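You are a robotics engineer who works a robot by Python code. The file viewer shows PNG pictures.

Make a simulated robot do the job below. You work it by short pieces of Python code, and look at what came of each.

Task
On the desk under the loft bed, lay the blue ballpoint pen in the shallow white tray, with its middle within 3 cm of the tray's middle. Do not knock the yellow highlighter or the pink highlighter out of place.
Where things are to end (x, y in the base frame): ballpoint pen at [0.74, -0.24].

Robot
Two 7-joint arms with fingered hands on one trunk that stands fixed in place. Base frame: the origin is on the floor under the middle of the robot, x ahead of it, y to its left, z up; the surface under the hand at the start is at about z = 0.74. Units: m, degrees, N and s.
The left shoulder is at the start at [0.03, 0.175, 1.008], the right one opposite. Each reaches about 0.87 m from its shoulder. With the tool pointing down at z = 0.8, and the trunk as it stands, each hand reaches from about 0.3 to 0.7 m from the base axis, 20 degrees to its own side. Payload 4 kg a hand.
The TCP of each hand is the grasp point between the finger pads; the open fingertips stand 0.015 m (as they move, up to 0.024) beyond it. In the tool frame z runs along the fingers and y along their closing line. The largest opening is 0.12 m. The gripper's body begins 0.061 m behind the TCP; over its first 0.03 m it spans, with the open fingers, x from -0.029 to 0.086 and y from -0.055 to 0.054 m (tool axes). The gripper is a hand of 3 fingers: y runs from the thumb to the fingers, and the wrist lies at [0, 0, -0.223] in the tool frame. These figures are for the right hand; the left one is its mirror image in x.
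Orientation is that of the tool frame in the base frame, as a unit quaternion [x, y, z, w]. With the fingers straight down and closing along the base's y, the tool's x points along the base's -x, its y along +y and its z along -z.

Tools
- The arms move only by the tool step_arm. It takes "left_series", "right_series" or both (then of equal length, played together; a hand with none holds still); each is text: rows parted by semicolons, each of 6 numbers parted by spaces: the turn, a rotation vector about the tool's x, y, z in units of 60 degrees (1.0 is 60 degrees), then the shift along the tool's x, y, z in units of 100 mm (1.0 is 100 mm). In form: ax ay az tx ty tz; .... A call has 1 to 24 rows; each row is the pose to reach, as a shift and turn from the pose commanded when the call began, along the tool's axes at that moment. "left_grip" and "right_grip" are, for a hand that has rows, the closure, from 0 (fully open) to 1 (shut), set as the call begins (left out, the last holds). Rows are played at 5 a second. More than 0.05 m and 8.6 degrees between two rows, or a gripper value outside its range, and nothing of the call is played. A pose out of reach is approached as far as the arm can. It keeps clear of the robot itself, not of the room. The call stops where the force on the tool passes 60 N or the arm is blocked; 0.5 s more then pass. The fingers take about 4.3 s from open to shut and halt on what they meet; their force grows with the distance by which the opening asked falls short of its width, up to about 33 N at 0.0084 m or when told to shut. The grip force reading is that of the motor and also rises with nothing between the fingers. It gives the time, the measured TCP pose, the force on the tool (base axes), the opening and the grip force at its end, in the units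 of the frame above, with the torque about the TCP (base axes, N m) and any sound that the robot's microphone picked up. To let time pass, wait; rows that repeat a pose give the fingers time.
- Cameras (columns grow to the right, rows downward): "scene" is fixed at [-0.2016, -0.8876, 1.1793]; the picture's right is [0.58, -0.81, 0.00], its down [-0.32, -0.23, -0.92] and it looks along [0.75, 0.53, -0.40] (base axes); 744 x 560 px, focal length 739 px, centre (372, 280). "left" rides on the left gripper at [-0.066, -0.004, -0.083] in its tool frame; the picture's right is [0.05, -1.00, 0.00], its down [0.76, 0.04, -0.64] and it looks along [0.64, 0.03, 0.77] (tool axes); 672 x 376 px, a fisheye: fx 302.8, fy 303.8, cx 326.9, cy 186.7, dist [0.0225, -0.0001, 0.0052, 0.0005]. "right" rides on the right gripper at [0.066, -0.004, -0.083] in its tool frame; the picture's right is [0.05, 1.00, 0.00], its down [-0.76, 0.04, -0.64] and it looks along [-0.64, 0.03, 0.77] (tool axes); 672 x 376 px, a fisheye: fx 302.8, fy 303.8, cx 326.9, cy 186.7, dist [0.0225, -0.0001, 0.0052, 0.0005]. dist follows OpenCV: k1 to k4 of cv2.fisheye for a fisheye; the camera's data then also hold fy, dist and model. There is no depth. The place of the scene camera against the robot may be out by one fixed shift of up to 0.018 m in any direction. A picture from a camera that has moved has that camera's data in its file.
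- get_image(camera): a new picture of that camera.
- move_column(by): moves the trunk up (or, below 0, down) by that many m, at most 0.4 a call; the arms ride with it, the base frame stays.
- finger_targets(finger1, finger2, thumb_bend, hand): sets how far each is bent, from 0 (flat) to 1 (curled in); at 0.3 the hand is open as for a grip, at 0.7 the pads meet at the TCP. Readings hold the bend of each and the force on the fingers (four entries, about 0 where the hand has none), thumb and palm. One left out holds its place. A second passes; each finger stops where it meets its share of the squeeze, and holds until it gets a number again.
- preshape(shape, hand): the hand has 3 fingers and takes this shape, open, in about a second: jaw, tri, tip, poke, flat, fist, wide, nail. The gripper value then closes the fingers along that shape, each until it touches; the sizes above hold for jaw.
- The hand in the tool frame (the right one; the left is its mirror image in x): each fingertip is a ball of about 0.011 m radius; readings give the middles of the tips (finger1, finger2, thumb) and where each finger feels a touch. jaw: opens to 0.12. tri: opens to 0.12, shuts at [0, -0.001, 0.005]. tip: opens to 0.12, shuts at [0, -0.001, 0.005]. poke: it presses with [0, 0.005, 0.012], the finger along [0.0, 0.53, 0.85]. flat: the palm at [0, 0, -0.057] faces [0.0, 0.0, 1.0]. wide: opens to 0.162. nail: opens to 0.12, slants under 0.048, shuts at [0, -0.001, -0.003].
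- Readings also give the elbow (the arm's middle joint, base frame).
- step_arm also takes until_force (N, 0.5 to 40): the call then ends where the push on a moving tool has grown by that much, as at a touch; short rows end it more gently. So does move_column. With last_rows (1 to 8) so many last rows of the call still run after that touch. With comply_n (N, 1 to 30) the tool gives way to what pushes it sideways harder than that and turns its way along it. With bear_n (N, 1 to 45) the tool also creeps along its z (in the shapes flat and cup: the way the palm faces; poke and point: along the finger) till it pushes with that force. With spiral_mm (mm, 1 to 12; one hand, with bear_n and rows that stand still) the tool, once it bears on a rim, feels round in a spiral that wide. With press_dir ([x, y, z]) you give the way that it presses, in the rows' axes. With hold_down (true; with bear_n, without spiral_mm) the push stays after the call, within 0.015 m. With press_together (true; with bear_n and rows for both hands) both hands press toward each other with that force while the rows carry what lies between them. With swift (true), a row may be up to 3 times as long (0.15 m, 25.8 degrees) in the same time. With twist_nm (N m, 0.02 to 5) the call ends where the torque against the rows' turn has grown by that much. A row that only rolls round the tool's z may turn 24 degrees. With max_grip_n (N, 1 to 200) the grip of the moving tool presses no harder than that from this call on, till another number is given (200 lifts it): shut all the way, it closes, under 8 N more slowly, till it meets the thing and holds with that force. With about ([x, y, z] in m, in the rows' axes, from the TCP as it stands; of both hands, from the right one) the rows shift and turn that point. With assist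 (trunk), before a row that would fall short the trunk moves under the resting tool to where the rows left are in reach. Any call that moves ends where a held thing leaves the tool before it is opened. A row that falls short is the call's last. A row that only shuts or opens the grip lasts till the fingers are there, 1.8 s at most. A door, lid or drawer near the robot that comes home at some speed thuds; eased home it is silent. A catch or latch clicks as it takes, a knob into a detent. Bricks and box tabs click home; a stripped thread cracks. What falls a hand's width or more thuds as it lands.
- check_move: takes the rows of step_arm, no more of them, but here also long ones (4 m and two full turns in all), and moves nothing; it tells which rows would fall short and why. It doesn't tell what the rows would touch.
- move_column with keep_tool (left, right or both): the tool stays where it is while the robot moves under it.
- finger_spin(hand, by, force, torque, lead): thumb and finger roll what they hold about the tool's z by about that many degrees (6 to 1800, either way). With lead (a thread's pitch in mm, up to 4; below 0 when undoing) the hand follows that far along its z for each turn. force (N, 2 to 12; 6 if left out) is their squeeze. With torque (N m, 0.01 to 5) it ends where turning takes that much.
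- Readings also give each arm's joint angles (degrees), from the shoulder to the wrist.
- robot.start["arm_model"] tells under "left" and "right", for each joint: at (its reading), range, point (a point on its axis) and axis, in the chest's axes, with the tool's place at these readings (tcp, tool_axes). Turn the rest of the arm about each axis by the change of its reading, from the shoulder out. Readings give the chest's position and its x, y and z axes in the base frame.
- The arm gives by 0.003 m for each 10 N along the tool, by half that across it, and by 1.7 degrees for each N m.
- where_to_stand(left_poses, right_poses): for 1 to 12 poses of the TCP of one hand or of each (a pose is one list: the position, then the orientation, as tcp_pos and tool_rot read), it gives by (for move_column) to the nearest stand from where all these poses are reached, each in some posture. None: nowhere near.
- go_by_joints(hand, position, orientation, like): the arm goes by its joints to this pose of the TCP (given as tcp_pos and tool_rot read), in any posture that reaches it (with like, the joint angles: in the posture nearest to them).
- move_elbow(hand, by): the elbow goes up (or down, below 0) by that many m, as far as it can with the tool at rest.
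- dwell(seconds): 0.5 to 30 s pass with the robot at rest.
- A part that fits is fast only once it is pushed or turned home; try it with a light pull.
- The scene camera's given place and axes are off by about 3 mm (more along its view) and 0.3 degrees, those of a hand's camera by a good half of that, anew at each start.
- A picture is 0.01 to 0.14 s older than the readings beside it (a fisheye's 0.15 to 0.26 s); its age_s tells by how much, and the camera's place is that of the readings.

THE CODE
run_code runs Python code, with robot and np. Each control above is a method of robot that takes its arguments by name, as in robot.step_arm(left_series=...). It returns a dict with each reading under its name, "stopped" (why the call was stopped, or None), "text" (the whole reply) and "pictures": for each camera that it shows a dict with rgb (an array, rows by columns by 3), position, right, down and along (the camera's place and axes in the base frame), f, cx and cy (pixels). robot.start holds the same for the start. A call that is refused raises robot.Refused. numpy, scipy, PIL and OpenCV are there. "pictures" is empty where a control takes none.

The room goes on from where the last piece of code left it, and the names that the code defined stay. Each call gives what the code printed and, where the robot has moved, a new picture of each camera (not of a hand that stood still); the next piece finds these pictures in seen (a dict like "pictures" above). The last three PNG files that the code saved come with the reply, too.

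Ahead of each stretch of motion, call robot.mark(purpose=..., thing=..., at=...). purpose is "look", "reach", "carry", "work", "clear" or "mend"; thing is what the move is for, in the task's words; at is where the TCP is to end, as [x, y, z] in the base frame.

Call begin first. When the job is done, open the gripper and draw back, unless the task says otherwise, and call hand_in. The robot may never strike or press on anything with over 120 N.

Request:
begin()

```text
The code runs in /workdir/runs/start0.
time_s: 0.0
left_tcp_pos: [0.4459, -0.0257, 1.0313]
left_tool_rot: [0.0, 1.0, 0.0, 0.0]
left_wrist_force: [-0.4, -0.2, -0.9]
left_wrist_torque: [0.01, -0.03, 0.04]
left_gripper_width: 0.1199
left_finger_force: 0.0
left_shape: jaw
left_bend: [0.3, 0.3, 0.3]
left_finger forces: [0.1, 0.1, 0.0, 0.0, 0.1, 0.0]
left_fingertips: [[-0.015, 0.0706, 0.0052], [0.0154, 0.0713, 0.0046], [0.0005, -0.0717, 0.0028]]
left_joint angles: [-37.1, 31.9, -5.8, 84.2, -14.3, 75.4, 126.9]
left_elbow: [0.1949, 0.1528, 1.2983]
right_tcp_pos: [0.3637, -0.3822, 0.9607]
right_tool_rot: [0.001, 1.0, 0.0, -0.001]
right_wrist_force: [0.1, 0.4, -1.0]
right_wrist_torque: [0.01, 0.0, -0.02]
right_gripper_width: 0.1203
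right_finger_force: 0.1
right_shape: jaw
right_bend: [0.3, 0.3, 0.3]
right_finger forces: [0.0, 0.0, 0.0, 0.0, 0.0, 0.1]
right_fingertips: [[0.0149, 0.0707, 0.0052], [-0.0152, 0.0705, 0.0053], [0.0003, -0.0725, 0.0032]]
right_joint angles: [-5.3, 5.4, -29.3, 109.2, -18.3, 59.1, -105.1]
right_elbow: [0.0952, -0.2971, 1.3112]
trunk travel left (down, up): [-0.069, 0.471]
chest position: [0.0008, 0.0003, 1.0069]
chest axes: [[1.0, 0.0, -0.0003], [0.0, 1.0, 0.0], [0.0003, 0.0, 1.0]]
at 0 s; pictures: scene, right, left
```

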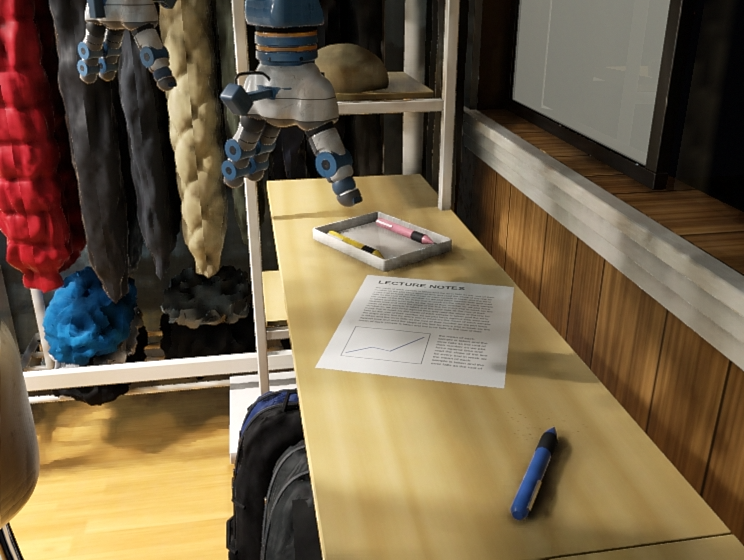

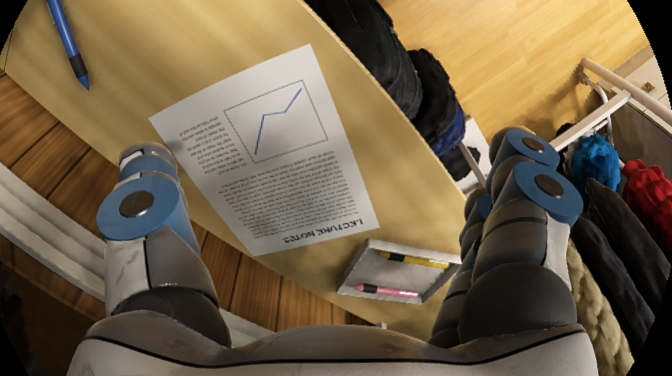

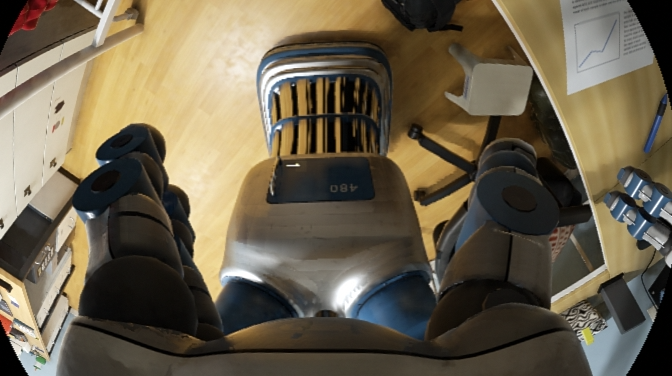

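```python
import cv2
from PIL import Image
from scipy.spatial.transform import Rotation as R
P=robot.start['pictures']
for k,v in P.items():
    print(k,{a:(b if a!='rgb' else b.shape) for a,b in v.items()})
print(robot.start['arm_model'])
def crop(p,box,s,name):
    im=Image.fromarray(p['rgb']).crop(box); im=im.resize((im.width*s,im.height*s),Image.BICUBIC); im.save(name)
crop(P['scene'],(300,190,470,290),6,'a.png')
crop(P['scene'],(480,410,600,540),6,'b.png')
crop(P['right'],(0,0,672,376),2,'c.png')
```

```text
scene {'position': array([-0.2016, -0.8876,  1.1793]), 'right': array([ 0.5809, -0.8139,  0.    ]), 'down': array([-0.3215, -0.2295, -0.9187]), 'along': array([ 0.7478,  0.5337, -0.395 ]), 'f': 739.2, 'cx': 372.0, 'cy': 280.0, 'age_s': 0.096, 'rgb': (560, 744, 3)}
right {'position': array([ 0.2968, -0.3869,  1.0455]), 'right': array([-5.410e-02,  9.985e-01,  1.000e-04]), 'down': array([0.7645, 0.0414, 0.6433]), 'along': array([ 0.6424,  0.0349, -0.7656]), 'f': 302.8, 'cx': 326.9, 'cy': 186.7, 'fy': 303.8, 'dist': array([ 0.0225, -0.0001,  0.0052,  0.0005]), 'model': 'fisheye', 'age_s': 0.233, 'rgb': (376, 672, 3)}
left {'position': array([ 0.5146, -0.0307,  1.1132]), 'right': array([-5.500e-02, -9.984e-01,  1.000e-04]), 'down': array([-0.7646,  0.0422,  0.643 ]), 'along': array([-0.6421,  0.0353, -0.7658]), 'f': 302.8, 'cx': 326.9, 'cy': 186.7, 'fy': 303.8, 'dist': array([ 0.0225, -0.0001,  0.0052,  0.0005]), 'model': 'fisheye', 'age_s': 0.245, 'rgb': (376, 672, 3)}
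{'left': {'at': [-37.15, 31.85, -5.79, 84.17, -14.34, 75.4, 126.95], 'range': [[-129.0, 129.0], [-84.0, 118.0], [-147.0, 147.0], [2.0, 147.0], [-164.0, 164.0], [-115.0, 115.0], [-172.0, 172.0]], 'point': [[0.0297, 0.1202, -0.1501], [0.0297, 0.175, 0.0002], [0.0717, 0.1742, 0.0908], [0.196, 0.1513, 0.2897], [0.2844, 0.096, 0.2987], [0.4461, -0.0255, 0.2462], [0.4461, -0.0255, 0.1762]], 'axis': [[-0.0003, 0.3429, 0.9394], [0.6039, 0.7488, -0.2732], [-0.4204, 0.0081, -0.9073], [0.5325, 0.8118, -0.2395], [-0.7736, 0.5816, 0.2516], [0.601, 0.7993, 0.0002], [-0.0006, 0.0001, 1.0]], 'slides': [False, False, False, False, False, False, False], 'tcp': [0.4462, -0.0255, 0.0236], 'tool_axes': [[-1.0, -0.0001, -0.0006], [-0.0001, 1.0, -0.0001], [0.0006, -0.0001, -1.0]]}, 'right': {'at': [-5.32, 5.42, -29.27, 109.21, -18.33, 59.1, -105.14], 'range': [[-129.0, 129.0], [-84.0, 118.0], [-147.0, 147.0], [2.0, 147.0], [-164.0, 164.0], [-115.0, 115.0], [-172.0, 172.0]], 'point': [[0.0297, -0.1201, -0.1501], [0.0297, -0.175, 0.0002], [0.039, -0.2082, 0.0939], [0.0937, -0.2986, 0.3047], [0.1891, -0.3361, 0.2836], [0.3622, -0.3829, 0.1764], [0.3622, -0.3829, 0.1064]], 'axis': [[0.0003, 0.3429, -0.9394], [-0.0928, 0.9353, 0.3414], [0.0938, -0.3331, 0.9382], [0.4037, 0.8742, 0.27], [0.8286, -0.2241, -0.5131], [0.2611, 0.9653, 0.0], [0.0006, -0.0001, -1.0]], 'slides': [False, False, False, False, False, False, False], 'tcp': [0.3623, -0.3829, -0.0462], 'tool_axes': [[-1.0, 0.0, -0.0006], [0.0, 1.0, -0.0001], [0.0006, -0.0001, -1.0]]}}
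at 0 s; pictures: a.png, b.png, c.png
```

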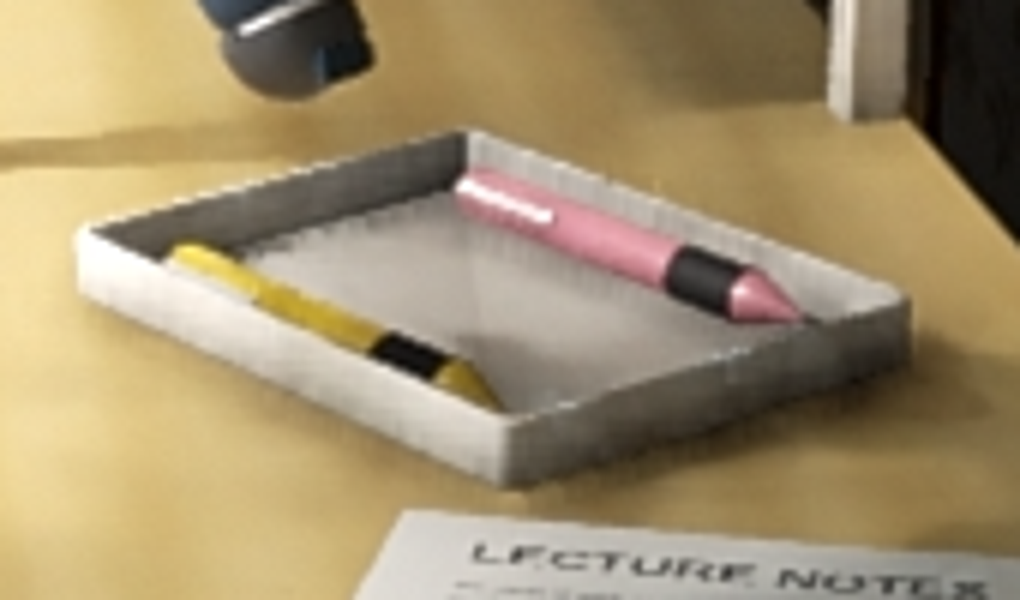

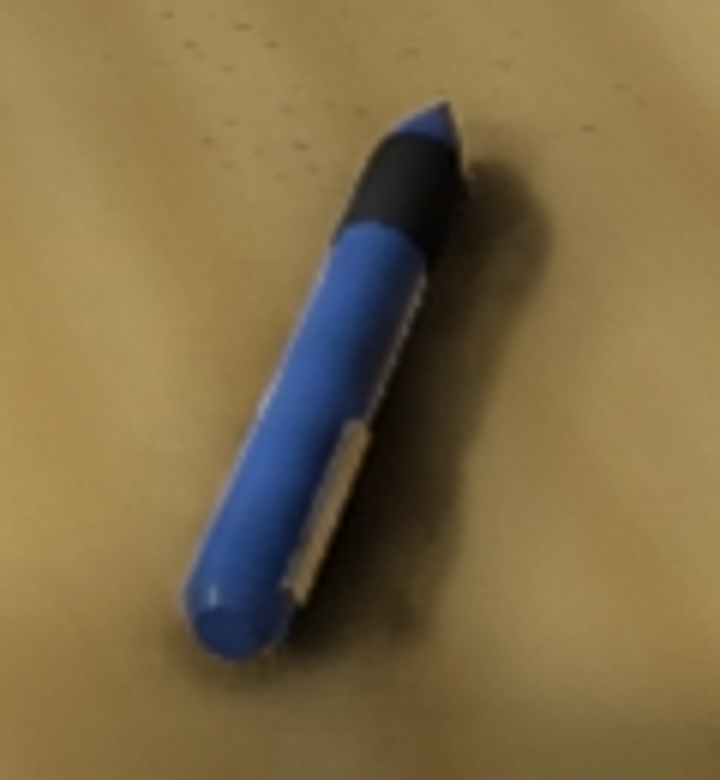

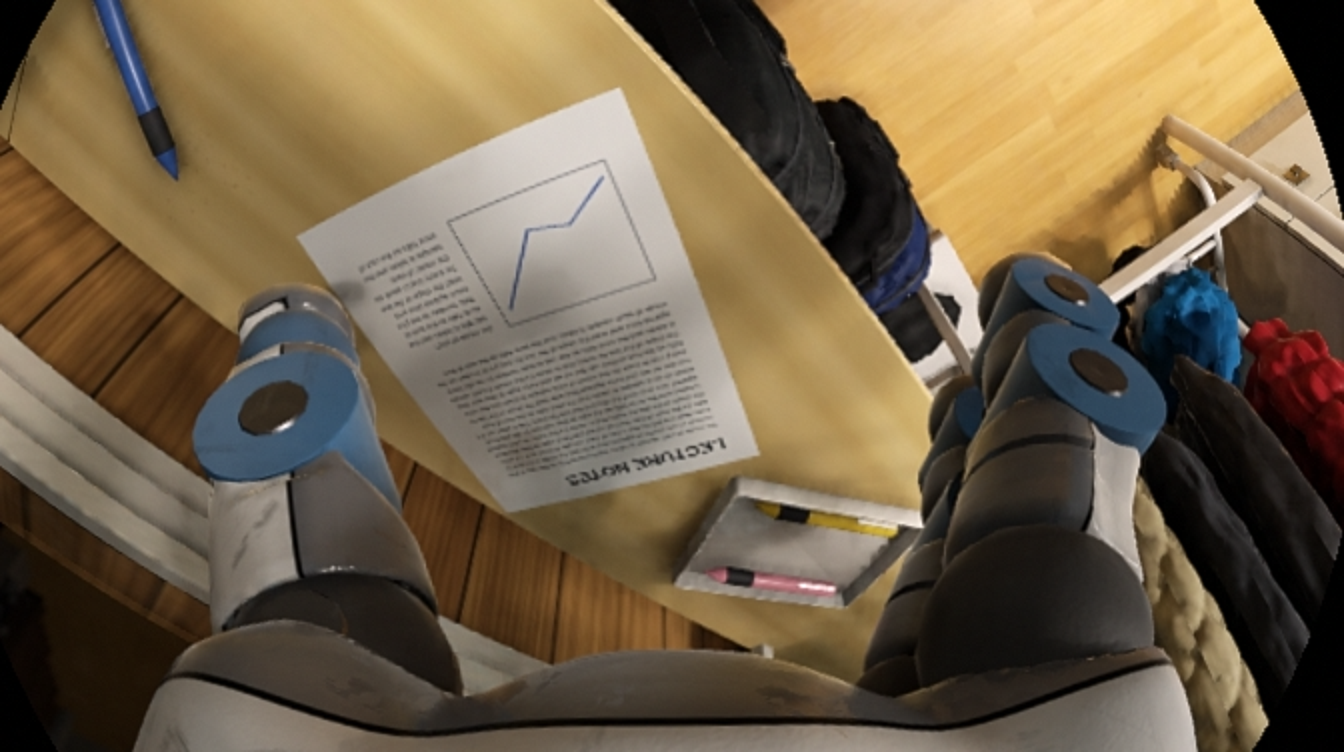

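```python
def ray(p,u,v):
    if p.get('model')=='fisheye':
        K=np.array([[p['f'],0,p['cx']],[0,p['fy'],p['cy']],[0,0,1]])
        xd=(u-p['cx'])/p['f']; yd=(v-p['cy'])/p['fy']; td=np.hypot(xd,yd); t=td; k=p['dist']
        for _ in range(30):
            t=td/(1+k[0]*t**2+k[1]*t**4+k[2]*t**6+k[3]*t**8)
        c=np.array([np.sin(t)*xd/td,np.sin(t)*yd/td,np.cos(t)])
    else:
        c=np.array([(u-p['cx'])/p['f'],(v-p['cy'])/p['f'],1])
    d=c[0]*np.array(p['right'])+c[1]*np.array(p['down'])+c[2]*np.array(p['along'])
    return np.array(p['position']),d/np.linalg.norm(d)
def onz(p,u,v,z):
    o,d=ray(p,u,v); return o+d*(z-o[2])/d[2]
def proj(p,X):
    d=np.array(X)-p['position']; c=np.array([d@p['right'],d@p['down'],d@p['along']])
    if p.get('model')=='fisheye':
        r=np.hypot(c[0],c[1]); t=np.arctan2(r,c[2]); k=p['dist']; td=t*(1+k[0]*t**2+k[1]*t**4+k[2]*t**6+k[3]*t**8)
        return np.array([p['cx']+p['f']*td*c[0]/r,p['cy']+p['fy']*td*c[1]/r])
    return np.array([p['cx']+p['f']*c[0]/c[2],p['cy']+p['f']*c[1]/c[2]])
def tri(*obs):
    A=np.zeros((3,3));b=np.zeros(3);rs=[ray(*o) for o in obs]
    for o,d in rs:
        M=np.eye(3)-np.outer(d,d);A+=M;b+=M@o
    X=np.linalg.solve(A,b)
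    return X,[np.linalg.norm(np.cross(X-o,d)) for o,d in rs]
np.set_printoptions(precision=4,suppress=True)
S=P['scene'];Rr=P['right'];L=P['left']
pts={'pentip':((480+447/6,410+100/6),(177/2,180/2)),
'paperNR':((504,388),(297/2,237/2)),
'paperNL':((315.5,367),(621/2,88/2)),
'paperFL':((367.5,275.3),(760/2,455/2)),
'paperFR':((514,287),(507/2,512/2)),
'trayN':((300+508/6,190+425/6),(736/2,478/2)),
'trayR':((300+908/6,190+297/6),(675/2,585/2)),
'trayF':((300+467/6,190+130/6),(843/2,606/2)),
'pinktip':((300+805/6,190+320/6),(706/2,573/2))}
for k,(a,b) in pts.items():
    print(k,tri((S,*a),(Rr,*b)),onz(S,*a,.74),onz(Rr,*b,.74))
print(onz(S,480+235/6,410+632/6,.747),onz(S,480+447/6,410+100/6,.747))
print('trayL',onz(S,300+80/6,190+230/6,.762))
crop(L,(560,0,672,200),5,'a.png')
```

```text
pentip (array([ 0.4072, -0.6748,  0.7521]), [np.float64(0.002254971845198871), np.float64(0.002254971845198875)]) [ 0.4281 -0.669   0.74  ] [ 0.4098 -0.6841  0.74  ]
paperNR (array([ 0.4538, -0.5972,  0.7462]), [np.float64(0.0019112927451604275), np.float64(0.0019112927451603447)]) [ 0.4662 -0.5931  0.74  ] [ 0.4552 -0.5998  0.74  ]
paperNL (array([ 0.3682, -0.3995,  0.748 ]), [np.float64(0.0008266206922056244), np.float64(0.0008266206922056124)]) [ 0.3795 -0.3909  0.74  ] [ 0.3694 -0.3993  0.74  ]
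paperFL (array([ 0.6196, -0.2921,  0.75  ]), [np.float64(0.0011988806144683248), np.float64(0.0011988806144685557)]) [ 0.6409 -0.2779  0.74  ] [ 0.629  -0.2885  0.74  ]
paperFR (array([ 0.7065, -0.4883,  0.7483]), [np.float64(0.0027824012158997177), np.float64(0.002782401215899661)]) [ 0.7303 -0.4793  0.74  ] [ 0.7133 -0.4895  0.74  ]
trayN (array([ 0.6263, -0.3138,  0.7725]), [np.float64(0.0061959251144137325), np.float64(0.006195925114413562)]) [ 0.7051 -0.2654  0.74  ] [ 0.6563 -0.3028  0.74  ]
trayR (array([ 0.7791, -0.3424,  0.7683]), [np.float64(0.002585015740425758), np.float64(0.002585015740425815)]) [ 0.8534 -0.3027  0.74  ] [ 0.8229 -0.3374  0.74  ]
trayF (array([ 0.8122, -0.1748,  0.7749]), [np.float64(0.002495094574496899), np.float64(0.002495094574496788)]) [ 0.9065 -0.1105  0.74  ] [ 0.8732 -0.1481  0.74  ]
pinktip (array([ 0.7734, -0.3144,  0.7579]), [np.float64(0.0021136472975439623), np.float64(0.0021136472975437875)]) [ 0.82   -0.2884  0.74  ] [ 0.799  -0.3096  0.74  ]
[ 0.277  -0.6998  0.747 ] [ 0.418  -0.6725  0.747 ]
trayL [ 0.712  -0.1126  0.762 ]
at 0 s; pictures: a.png
```

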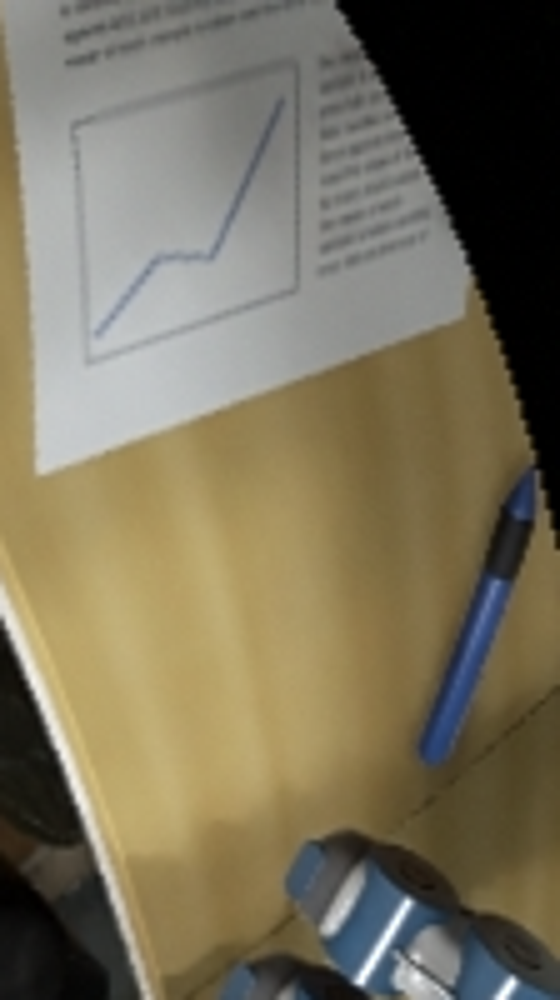

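```python
from scipy.optimize import least_squares
Lp={'pentip':(560+534/5,467/5),'paperNL':(560+37/5,474/5)}
keys=['pentip','paperNR','paperNL','paperFL','paperFR','trayR','trayF','pinktip']
def res(x):
    S2=dict(S);S2['position']=S['position']+x[:3]
    r=[]
    X={k:x[3+3*i:6+3*i] for i,k in enumerate(keys)}
    for k in keys:
        r+=list(proj(S2,X[k])-pts[k][0])+list(proj(Rr,X[k])-pts[k][1])
        if k in Lp: r+=list(proj(L,X[k])-Lp[k])
    r+=list(x[:3]/0.01)
    return np.array(r)
x0=np.concatenate([np.zeros(3)]+[tri((S,*pts[k][0]),(Rr,*pts[k][1]))[0] for k in keys])
o=least_squares(res,x0);print(o.x[:3],o.fun.round(1))
for i,k in enumerate(keys):print(k,o.x[3+3*i:6+3*i])
S2=dict(S);S2['position']=S['position']+o.x[:3]
print('pen end',tri((S2,480+235/6,410+632/6),(L,560+430/5,762/5)))
for n,uv in dict(back1=(452,210),back2=(730,530),front1=(268,182),front2=(322,558),post=(444,209)).items():print(n,onz(S2,*uv,.743))
for n,uv in dict(N=(508,425),R=(908,297),F=(467,130),L=(80,230)).items():print(n,onz(S2,300+uv[0]/6,190+uv[1]/6,.762))
print('N bottom',onz(S2,300+505/6,190+490/6,.743))
for n,uv in dict(pe=(465,187),pt=(805,320),ye=(178,255),yt=(505,412)).items():print(n,onz(S2,300+uv[0]/6,190+uv[1]/6,.754))
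def Rt(yaw,tilt=0):
    # yaw: about base z from start pose; tilt about tool x
    return R.from_euler('z',yaw,degrees=True)*R.from_quat([0,1,0,0])*R.from_euler('x',tilt,degrees=True)
for yaw,sg in((78,1),(-102,-1)):
  for t in (0,10,14,18,22,26,30):
    r=Rt(yaw,sg*t)
    try: w=robot.where_to_stand(right_poses=[[0.74,-0.24,0.755]+list(r.as_quat())]);print(yaw,t,r.apply([0,0,1]),w['text'])
    except Exception as e: print(yaw,t,e)
```

```text
[ 0.0008  0.0013 -0.0062] [-0.2  0.1 -0.2 -0.   0.3 -0.4  0.1 -0.1  0.1 -0.1  0.   0.1 -0.   0.2
 -0.2  0.3  0.3 -0.2  0.2 -0.3 -0.1  0.2 -0.1  0.2 -0.   0.  -0.   0.
 -0.   0.1 -0.   0.1  0.1 -0.1  0.1 -0.2  0.1  0.1 -0.6]
pentip [ 0.4062 -0.6754  0.7494]
paperNR [ 0.4536 -0.5978  0.7427]
paperNL [ 0.3691 -0.3992  0.7422]
paperFL [ 0.625  -0.2893  0.743 ]
paperFR [ 0.7077 -0.4882  0.7445]
trayR [ 0.7822 -0.3413  0.7637]
trayF [ 0.8206 -0.1699  0.768 ]
pinktip [ 0.7774 -0.3128  0.7527]
pen end (array([ 0.2675, -0.7021,  0.7493]), [np.float64(0.0007151708972659426), np.float64(0.0007151708972659121)])
back1 [ 0.9737 -0.2337  0.743 ]
back2 [ 0.3602 -0.8486  0.743 ]
front1 [0.9149 0.182  0.743 ]
front2 [ 0.1405 -0.5945  0.743 ]
post [ 0.9703 -0.2183  0.743 ]
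N [ 0.6477 -0.3041  0.762 ]
R [ 0.7865 -0.339   0.762 ]
F [ 0.8361 -0.1592  0.762 ]
L [ 0.6992 -0.1229  0.762 ]
N bottom [ 0.6501 -0.3017  0.743 ]
pe [ 0.8118 -0.1756  0.754 ]
pt [ 0.7738 -0.3147  0.754 ]
ye [ 0.7163 -0.1441  0.754 ]
yt [ 0.6711 -0.287   0.754 ]
78 0 [ 0.  0. -1.] by: None
78 10 [ 0.1699 -0.0361 -0.9848] by: None
78 14 [ 0.2366 -0.0503 -0.9703] by: None
78 18 [ 0.3023 -0.0642 -0.9511] by: None
78 22 [ 0.3664 -0.0779 -0.9272] by: None
78 26 [ 0.4288 -0.0911 -0.8988] by: None
78 30 [ 0.4891 -0.104  -0.866 ] by: 0.0
-102 0 [ 0.  0. -1.] by: None
-102 10 [ 0.1699 -0.0361 -0.9848] by: None
-102 14 [ 0.2366 -0.0503 -0.9703] by: None
-102 18 [ 0.3023 -0.0642 -0.9511] by: None
-102 22 [ 0.3664 -0.0779 -0.9272] by: None
-102 26 [ 0.4288 -0.0911 -0.8988] by: None
-102 30 [ 0.4891 -0.104  -0.866 ] by: 0.0
at 0 s; pictures: scene
```

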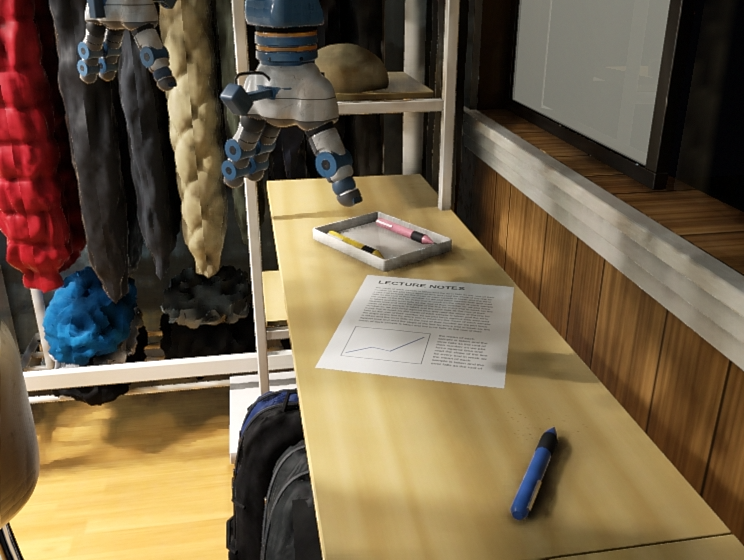

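```python
st=robot.start
print([k for k in st])
cur_p=np.array(st['right_tcp_pos']);cur_R=R.from_quat(st['right_tool_rot'])
def row(p0,R0,p,Rn):
    rv=(R0.inv()*Rn).as_rotvec(degrees=True)/60; t=R0.inv().apply(np.array(p)-p0)*10
    return ' '.join('%.5f'%a for a in list(rv)+list(t))
def rows(p0,R0,poses): return '; '.join(row(p0,R0,p,r) for p,r in poses)
for yaw0,yaw,sg in ((11,75,1),(11,-105,-1)):
  for t in (16,20,24,28):
    ps=[([.337,-.689,.82],Rt(yaw0)),([.337,-.689,.755],Rt(yaw0)),([.337,-.689,.85],Rt(yaw0)),([.70,-.24,.83],Rt(yaw,sg*t)),([.732,-.236,.765],Rt(yaw,sg*t))]
    try: print(yaw,t,robot.check_move(right_series=rows(cur_p,cur_R,ps))['text'])
    except Exception as e: print(e)
am=st['arm_model']['right']
def fk(q):
    T=np.eye(4)
    for i in range(7):
        r=R.from_rotvec(np.array(am['axis'][i])*np.radians(q[i]-am['at'][i])).as_matrix();pt=np.array(am['point'][i])
        M=np.eye(4);M[:3,:3]=r;M[:3,3]=pt-r@pt;T=T@M
        if i==4: w=(T@np.append(am['point'][5],1))[:3]
    return (T@np.append(am['tcp'],1))[:3],w
for e in (2,10,15,20,25,30,40,50):
    q=list(am['at']);q[3]=e;print(e,np.linalg.norm(fk(q)[1]-am['point'][1]))
```

```text
['stopped', 'text', 'time_s', 'left_tcp_pos', 'left_tool_rot', 'left_wrist_force', 'left_wrist_torque', 'left_gripper_width', 'left_finger_force', 'left_shape', 'left_bend', 'left_finger forces', 'left_fingertips', 'left_joint angles', 'left_elbow', 'right_tcp_pos', 'right_tool_rot', 'right_wrist_force', 'right_wrist_torque', 'right_gripper_width', 'right_finger_force', 'right_shape', 'right_bend', 'right_finger forces', 'right_fingertips', 'right_joint angles', 'right_elbow', 'trunk travel left (down, up)', 'chest position', 'chest axes', 'pictures', 'arm_model']
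75 16 every row is in reach
right fingertips at the last pose, as now bent (base frame): [[0.664, -0.234, 0.742], [0.671, -0.205, 0.742], [0.799, -0.254, 0.783]]
75 20 every row is in reach
right fingertips at the last pose, as now bent (base frame): [[0.665, -0.234, 0.737], [0.673, -0.205, 0.737], [0.797, -0.254, 0.788]]
75 24 every row is in reach
right fingertips at the last pose, as now bent (base frame): [[0.667, -0.235, 0.733], [0.675, -0.206, 0.733], [0.796, -0.253, 0.793]]
75 28 every row is in reach
right fingertips at the last pose, as now bent (base frame): [[0.67, -0.235, 0.729], [0.678, -0.206, 0.729], [0.794, -0.253, 0.798]]
-105 16 every row is in reach
right fingertips at the last pose, as now bent (base frame): [[0.801, -0.239, 0.781], [0.794, -0.268, 0.781], [0.665, -0.219, 0.743]]
-105 20 every row is in reach
right fingertips at the last pose, as now bent (base frame): [[0.8, -0.239, 0.786], [0.792, -0.268, 0.786], [0.667, -0.219, 0.739]]
-105 24 every row is in reach
right fingertips at the last pose, as now bent (base frame): [[0.799, -0.239, 0.79], [0.791, -0.268, 0.79], [0.669, -0.22, 0.734]]
-105 28 every row is in reach
right fingertips at the last pose, as now bent (base frame): [[0.797, -0.238, 0.795], [0.789, -0.267, 0.795], [0.671, -0.22, 0.73]]
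2 0.6412067789409902
10 0.6438920319516472
15 0.6439798626552652
20 0.6428436453861539
25 0.6404855534571187
30 0.6369100975689981
40 0.6261367707095378
50 0.6106060853937801
at 0 s; pictures: scene
```

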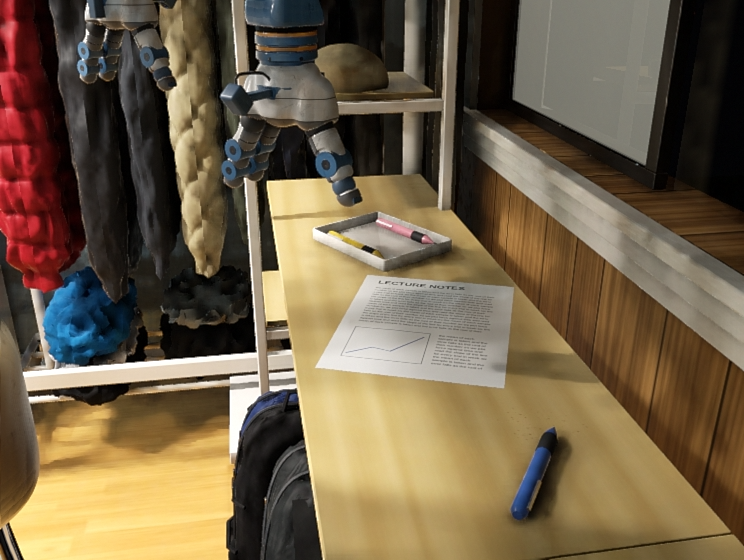

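```python
n=np.array([-.7071,.7071,0]);b0=np.array([.3602,-.8486,0])
def line2(a,b):
    (o1,d1),(o2,d2)=ray(S2,*a),ray(Rr,*b)
    f=lambda v:np.array([v@n,v[2]])
    t=np.linalg.solve(np.c_[f(d1),-f(d2)],f(o2)-f(o1));return f(o1+t[0]*d1-b0)
print('rail low',line2((600,253),(50,200)),'rail top',line2((600,208),(50,277)),'desk back',line2((600,380),(50,116)))
print('pen',(np.array([.337,-.689,0])-b0)@n)
a=onz(S2,480+262/6,410+405/6,.75);b=onz(S2,480+362/6,410+420/6,.75);print(a,b,(a-b)@np.array([-.19,.98,0]))
crop(Rr,(30,0,120,100),8,'a.png')
```

```text
rail low [-0.1116  0.793 ] rail top [0.0098 0.9349] desk back [0.0127 0.7578]
pen 0.12925788000000005
[ 0.3152 -0.6846  0.75  ] [ 0.3206 -0.6981  0.75  ] 0.014304049928264043
at 0 s; pictures: a.png
```

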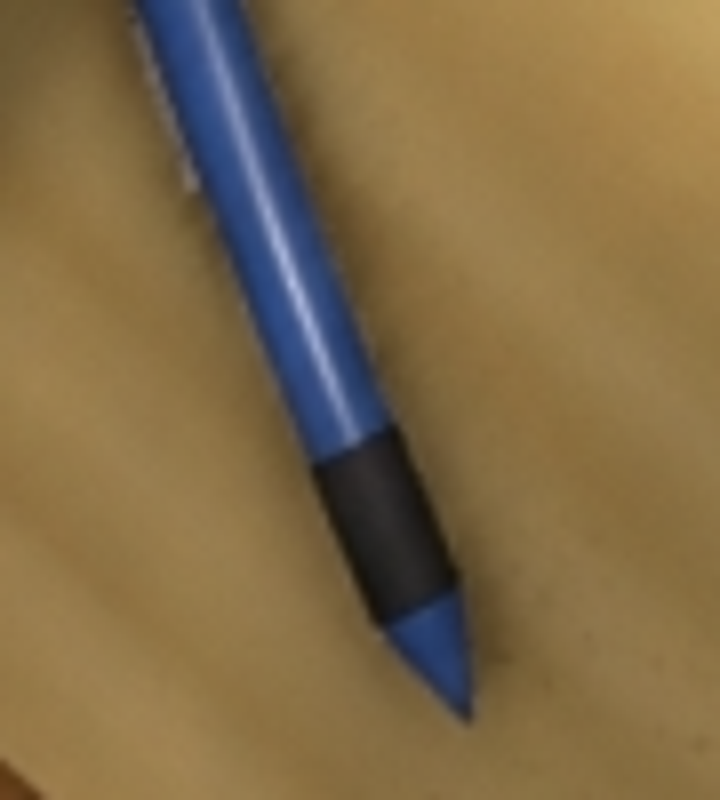

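```python
from scipy.spatial.transform import Slerp
def show(r):
    print('\n'.join(l for l in r['text'].split('\n') if not l.startswith('left')))
def go(poses,**k):
    global cur_p,cur_R,last
    last=robot.step_arm(right_series=rows(cur_p,cur_R,poses),**k)
    if last['stopped'] or 'bear_n' in k:
        cur_p=np.array(last['right_tcp_pos']);cur_R=R.from_quat(last['right_tool_rot'])
    else:
        cur_p=np.array(poses[-1][0],float);cur_R=poses[-1][1]
    show(last);return last
def bez(cps,R0,R1,n,rend=1.0):
    from math import comb
    cps=[np.array(c,float) for c in cps];m=len(cps)-1;sl=Slerp([0,1],R.concatenate([R0,R1]));out=[]
    for i in range(1,n+1):
        t=i/n;s=t*t*(3-2*t);tr=min(1,t/rend);sr=tr*tr*(3-2*tr)
        out.append((sum(comb(m,j)*s**j*(1-s)**(m-j)*cps[j] for j in range(m+1)),sl(sr)))
    return out
robot.mark(purpose='reach',thing='blue ballpoint pen',at=[0.337,-0.689,0.752])
r=robot.preshape(shape='nail',hand='right');print(r['right_fingertips'])
go(bez([cur_p,[.345,-.60,.93],[.337,-.689,.87],[.337,-.689,.80]],cur_R,Rt(11),17),right_grip=0.77)
```

```text
[[0.0149, 0.0707, 0.0052], [-0.0152, 0.0705, 0.0053], [0.0003, -0.0725, 0.0032]]
time_s: 4.7
right_tcp_pos: [0.3383, -0.69, 0.8015]
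right_tool_rot: [-0.097, 0.995, 0.001, 0.001]
right_wrist_force: [-0.8, -0.6, 0.4]
right_wrist_torque: [0.0, -0.01, -0.01]
right_gripper_width: 0.0274
right_finger_force: 0.0
right_shape: nail
right_bend: [0.67, 0.67, 0.55]
right_finger forces: [0.0, 0.0, 0.1, 0.0, 0.0, 0.1]
right_fingertips: [[0.0145, 0.024, -0.0032], [-0.0146, 0.0237, -0.0023], [-0.0009, -0.0255, -0.0053]]
right_joint angles: [45.1, 46.8, -26.7, 55.7, 10.8, 63.0, -165.6]
right_elbow: [0.2084, -0.4324, 1.1334]
right joints allow a turn about the tool's z of: [360.0, -10.0]
trunk travel left (down, up): [-0.069, 0.471]
chest position: [0.001, 0.0003, 1.007]
chest axes: [[1.0, 0.0001, -0.0005], [-0.0001, 1.0, 0.0], [0.0005, 0.0, 1.0]]
at 5 s; pictures: scene, right
```

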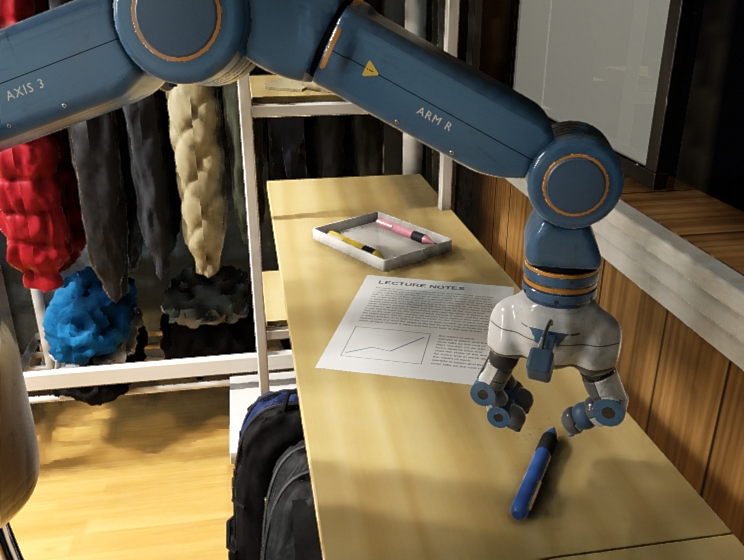

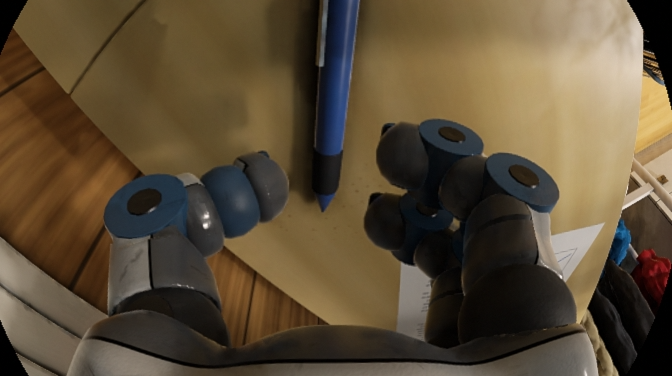

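```python
H=robot.get_image(camera='right')['pictures']['right']
crop(H,(240,0,440,240),4,'a.png')
print('tip',tri((H,323.5,212.5),(Rr,30+470/8,722/8),(S2,*pts['pentip'][0])))
im=H['rgb'].astype(int)
for v in (5,30,60,80,100,120,145):
    m=np.where(im[v,290:380,2]>im[v,290:380,0]+5)[0]+290
    a,b=onz(H,m[0],v+.5,.7495),onz(H,m[-1]+1,v+.5,.7495);c=(a+b)/2
    print(v,m[0],m[-1],c,np.linalg.norm(a-b),cur_R.inv().apply(c-cur_p))
for yaw,sg in ((75,1),(-105,-1)):
    ps=bez([cur_p,[.337,-.689,.88],[.60,-.50,.88],[.70,-.24,.88],[.73,-.236,.81]],cur_R,Rt(yaw,sg*20),23)+[([.732,-.236,.76],Rt(yaw,sg*20))]
    print(robot.check_move(right_series=rows(cur_p,cur_R,ps))['text'])
```

```text
tip (array([ 0.4063, -0.6753,  0.7483]), [np.float64(0.0017386827125573634), np.float64(0.0007437479038559904), np.float64(0.001037454681717167)])
5 328 358 [ 0.2854 -0.6963  0.7495] 0.012859105643138663 [0.0521 0.0027 0.0505]
30 323 355 [ 0.2964 -0.695   0.7495] 0.014084728846196772 [0.041  0.0019 0.0505]
60 322 351 [ 0.3099 -0.6925  0.7495] 0.013332802883982576 [0.0272 0.0018 0.0505]
80 322 349 [ 0.3194 -0.6904  0.7495] 0.01283448390220483 [0.0176 0.002  0.0505]
100 320 347 [ 0.3294 -0.6887  0.7495] 0.013280312753959146 [0.0074 0.0018 0.0505]
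120 319 345 [ 0.34   -0.6866  0.7495] 0.013299409342471048 [-0.0034  0.0018  0.0505]
145 318 342 [ 0.3544 -0.6838  0.7495] 0.012982547004082202 [-0.0181  0.0017  0.0505]
every row is in reach
right fingertips at the last pose, as now bent (base frame): [[0.704, -0.245, 0.756], [0.712, -0.216, 0.756], [0.753, -0.242, 0.775]]
every row is in reach
right fingertips at the last pose, as now bent (base frame): [[0.756, -0.227, 0.772], [0.748, -0.256, 0.772], [0.706, -0.229, 0.757]]
at 5 s; pictures: scene, a.png
```

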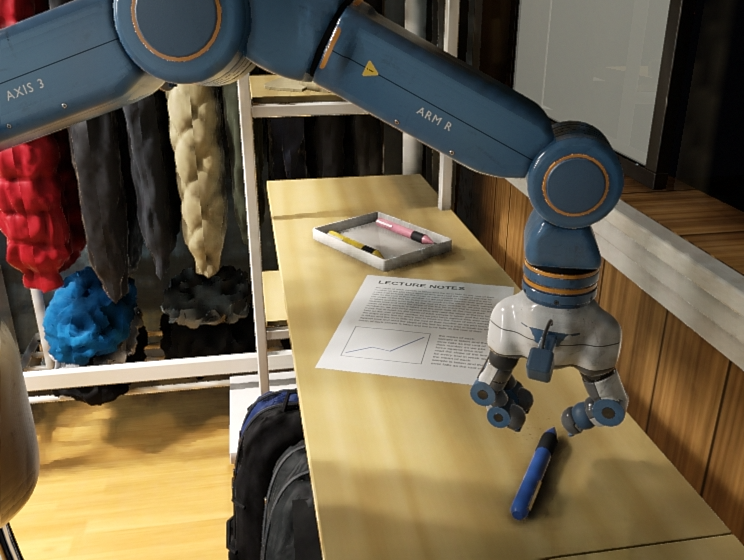

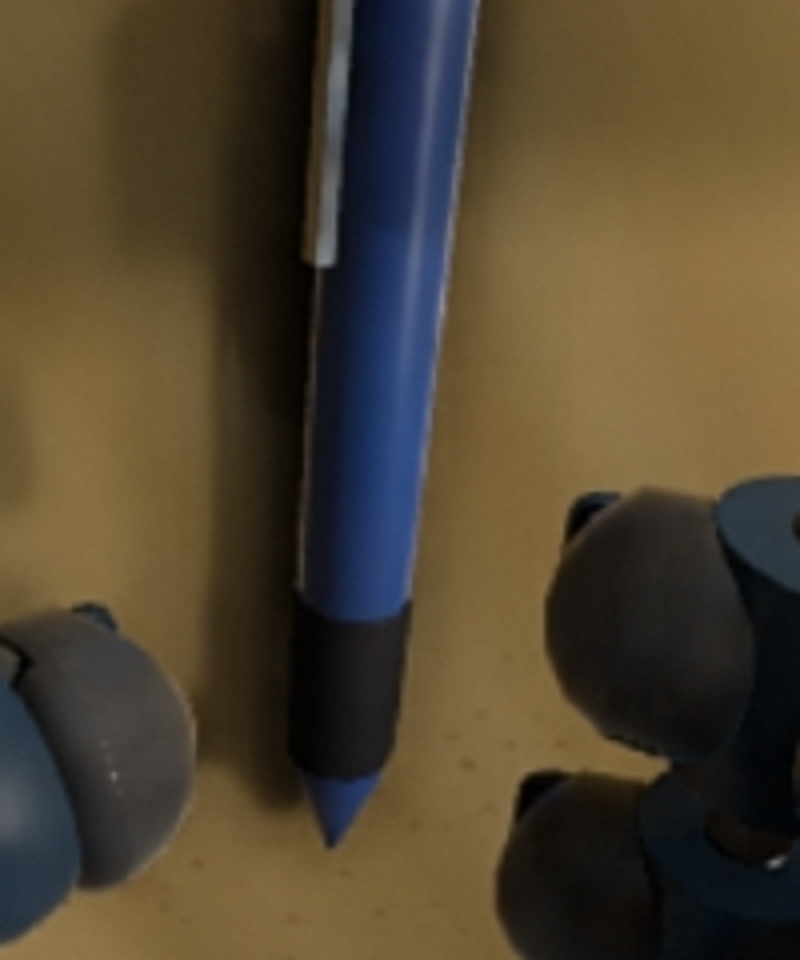

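```python
robot.mark(purpose='reach',thing='blue ballpoint pen',at=[0.3355,-0.687,0.751])
g=np.array([.3355,-.687])
r=go([([*g,z],Rt(11)) for z in (.785,.772,.762,.757,.754,.752,.750,.748)],until_force=3)
```

```text
time_s: 7.5
right_tcp_pos: [0.3346, -0.6879, 0.7486]
right_tool_rot: [-0.096, 0.995, 0.001, 0.001]
right_wrist_force: [-0.4, 0.1, 1.1]
right_wrist_torque: [-0.01, -0.01, -0.01]
right_gripper_width: 0.0278
right_finger_force: 0.0
right_shape: nail
right_bend: [0.67, 0.67, 0.55]
right_finger forces: [0.0, 0.0, 0.0, 0.0, 1.2, 0.0]
right_fingertips: [[0.0145, 0.024, -0.0032], [-0.0146, 0.0237, -0.0023], [-0.0009, -0.0255, -0.0053]]
right_touch: [-, -, [0.0005, -0.0237, 0.0079]]
right_joint angles: [47.0, 51.2, -25.0, 56.3, 11.3, 57.7, -166.0]
right_elbow: [0.2085, -0.4374, 1.1049]
right joints allow a turn about the tool's z of: [360.0, -20.0]
trunk travel left (down, up): [-0.069, 0.471]
chest position: [0.0008, 0.0003, 1.007]
chest axes: [[1.0, 0.0, -0.0003], [0.0, 1.0, 0.0], [0.0003, 0.0, 1.0]]
at 7 s; pictures: scene, right
```

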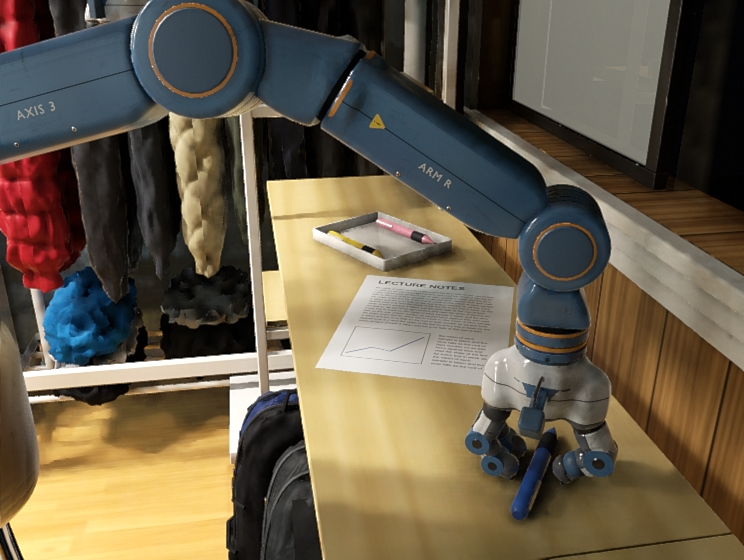

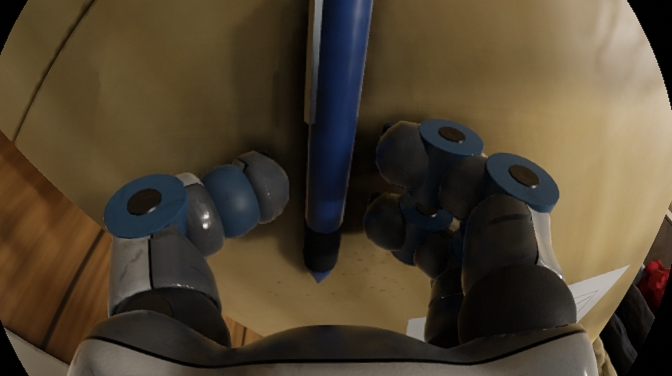

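```python
r=go([(cur_p,cur_R)]*3,right_grip=1.0,max_grip_n=5,bear_n=3)
```

```text
time_s: 9.6
right_tcp_pos: [0.3351, -0.6877, 0.7486]
right_tool_rot: [-0.097, 0.995, 0.001, 0.001]
right_wrist_force: [-1.2, 0.2, 3.3]
right_mean force: [-0.33, 0.75, 3.33]
right_wrist_torque: [0.02, 0.02, -0.01]
right_gripper_width: 0.0066
right_finger_force: 5.4
right_shape: nail
right_bend: [0.77, 0.78, 0.62]
right_finger forces: [2.7, 3.4, 0.1, 0.0, 4.9, 0.0]
right_fingertips: [[0.0164, 0.0144, -0.0028], [-0.0152, 0.0145, -0.0032], [-0.0004, -0.0158, -0.0051]]
right_touch: [[0.0143, 0.0062, 0.0005], [-0.0149, 0.0059, 0.0008], [0.0003, -0.0073, 0.0002]]
right_joint angles: [47.0, 51.3, -25.0, 56.1, 11.3, 57.9, -165.9]
right_elbow: [0.2085, -0.4374, 1.1049]
right joints allow a turn about the tool's z of: [360.0, -20.0]
trunk travel left (down, up): [-0.069, 0.471]
chest position: [0.0007, 0.0005, 1.007]
chest axes: [[1.0, 0.0, -0.0001], [0.0, 1.0, -0.0002], [0.0001, 0.0002, 1.0]]
at 10 s; pictures: scene, right
```

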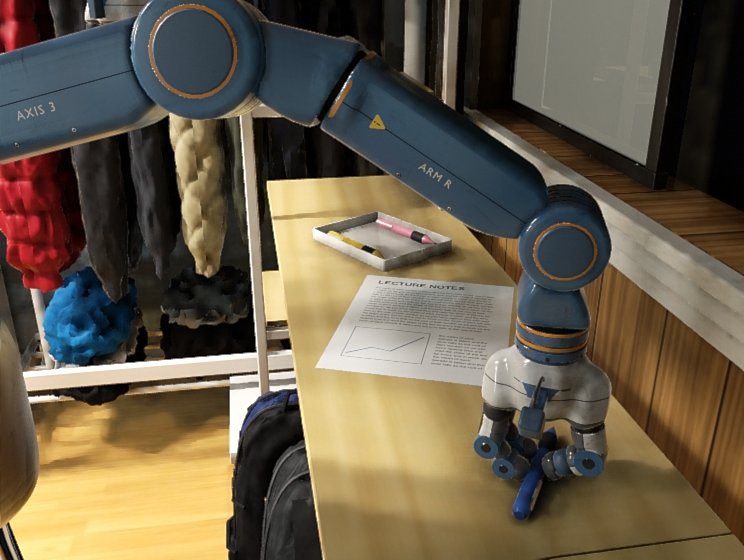

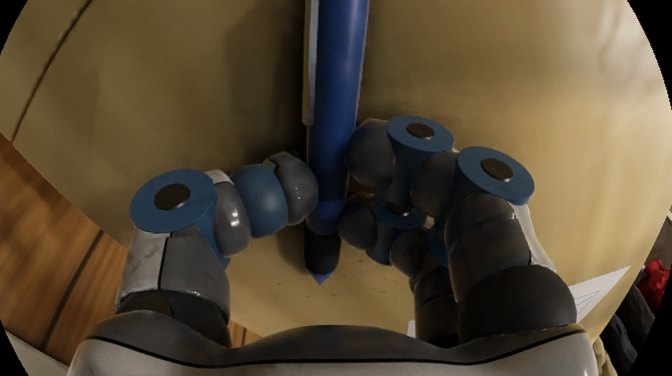

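```python
robot.mark(purpose='carry',thing='blue ballpoint pen',at=[0.335,-0.688,0.80])
r=go([(cur_p+[0,0,d],Rt(11)) for d in (.008,.016,.024,.032,.042,.052)])
```

```text
time_s: 11.2
right_tcp_pos: [0.3361, -0.6888, 0.8012]
right_tool_rot: [-0.096, 0.995, 0.001, 0.001]
right_wrist_force: [-0.8, 0.3, -0.7]
right_wrist_torque: [0.0, -0.02, 0.01]
right_gripper_width: 0.0058
right_finger_force: 4.7
right_shape: nail
right_bend: [0.77, 0.77, 0.63]
right_finger forces: [1.6, 1.7, 0.0, 0.0, 2.9, 0.1]
right_fingertips: [[0.0164, 0.0144, -0.0028], [-0.0151, 0.0135, -0.0036], [0.0002, -0.0153, -0.0053]]
right_touch: [[0.0159, 0.0045, 0.0028], [-0.0158, 0.0059, 0.0041], [-0.0001, -0.0058, 0.0008]]
right_joint angles: [45.6, 46.2, -25.3, 56.7, 9.6, 62.3, -165.2]
right_elbow: [0.2014, -0.4332, 1.1321]
right joints allow a turn about the tool's z of: [360.0, -10.0]
trunk travel left (down, up): [-0.069, 0.471]
chest position: [0.0009, 0.0002, 1.007]
chest axes: [[1.0, 0.0, -0.0004], [0.0, 1.0, 0.0001], [0.0004, -0.0001, 1.0]]
at 11 s; pictures: scene, right
```

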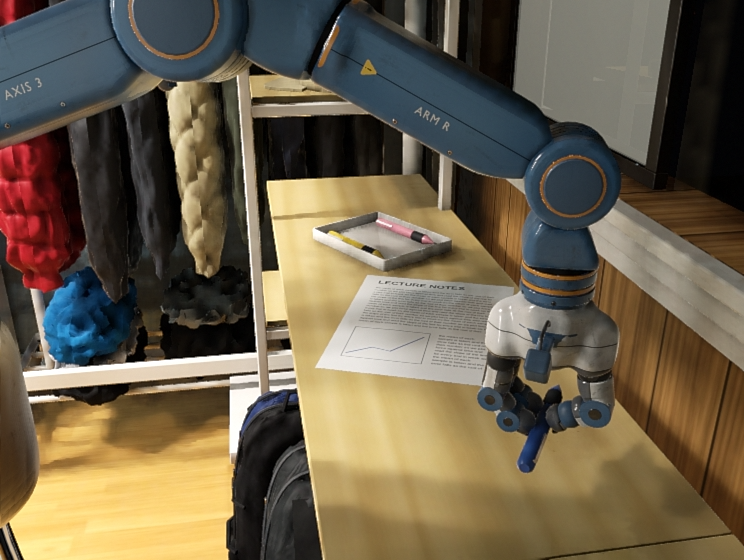

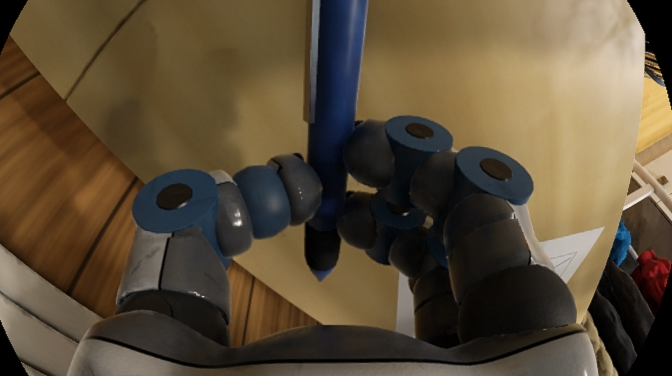

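```python
H2=robot.get_image(camera='right')['pictures']['right'];Sc=robot.get_image(camera='scene')['pictures']['scene']
crop(Sc,(460,350,630,480),6,'a.png');crop(H2,(110,90,560,330),3,'b.png')
tp=np.array(last['right_tcp_pos']);tR=R.from_quat(last['right_tool_rot'])
for k,(a,b) in dict(f1d=((507,421),(420,131)),f1p=((490,400),(497,169)),th=((595,413),(175,195)),tip=((558,385),(321,282))).items():
    X,e=tri((S2,*a),(H2,*b));print(k,tR.inv().apply(X-tp),e[0])
```

```text
f1d [ 0.0284  0.0254 -0.0092] 4.1044957640357105e-05
f1p [ 0.0296  0.0413 -0.0268] 9.572460437884982e-05
th [ 0.0116 -0.0428 -0.024 ] 0.0020820934848825535
tip [-0.0788  0.0021  0.0096] 0.0009158694463023158
at 11 s; pictures: a.png, b.png
```

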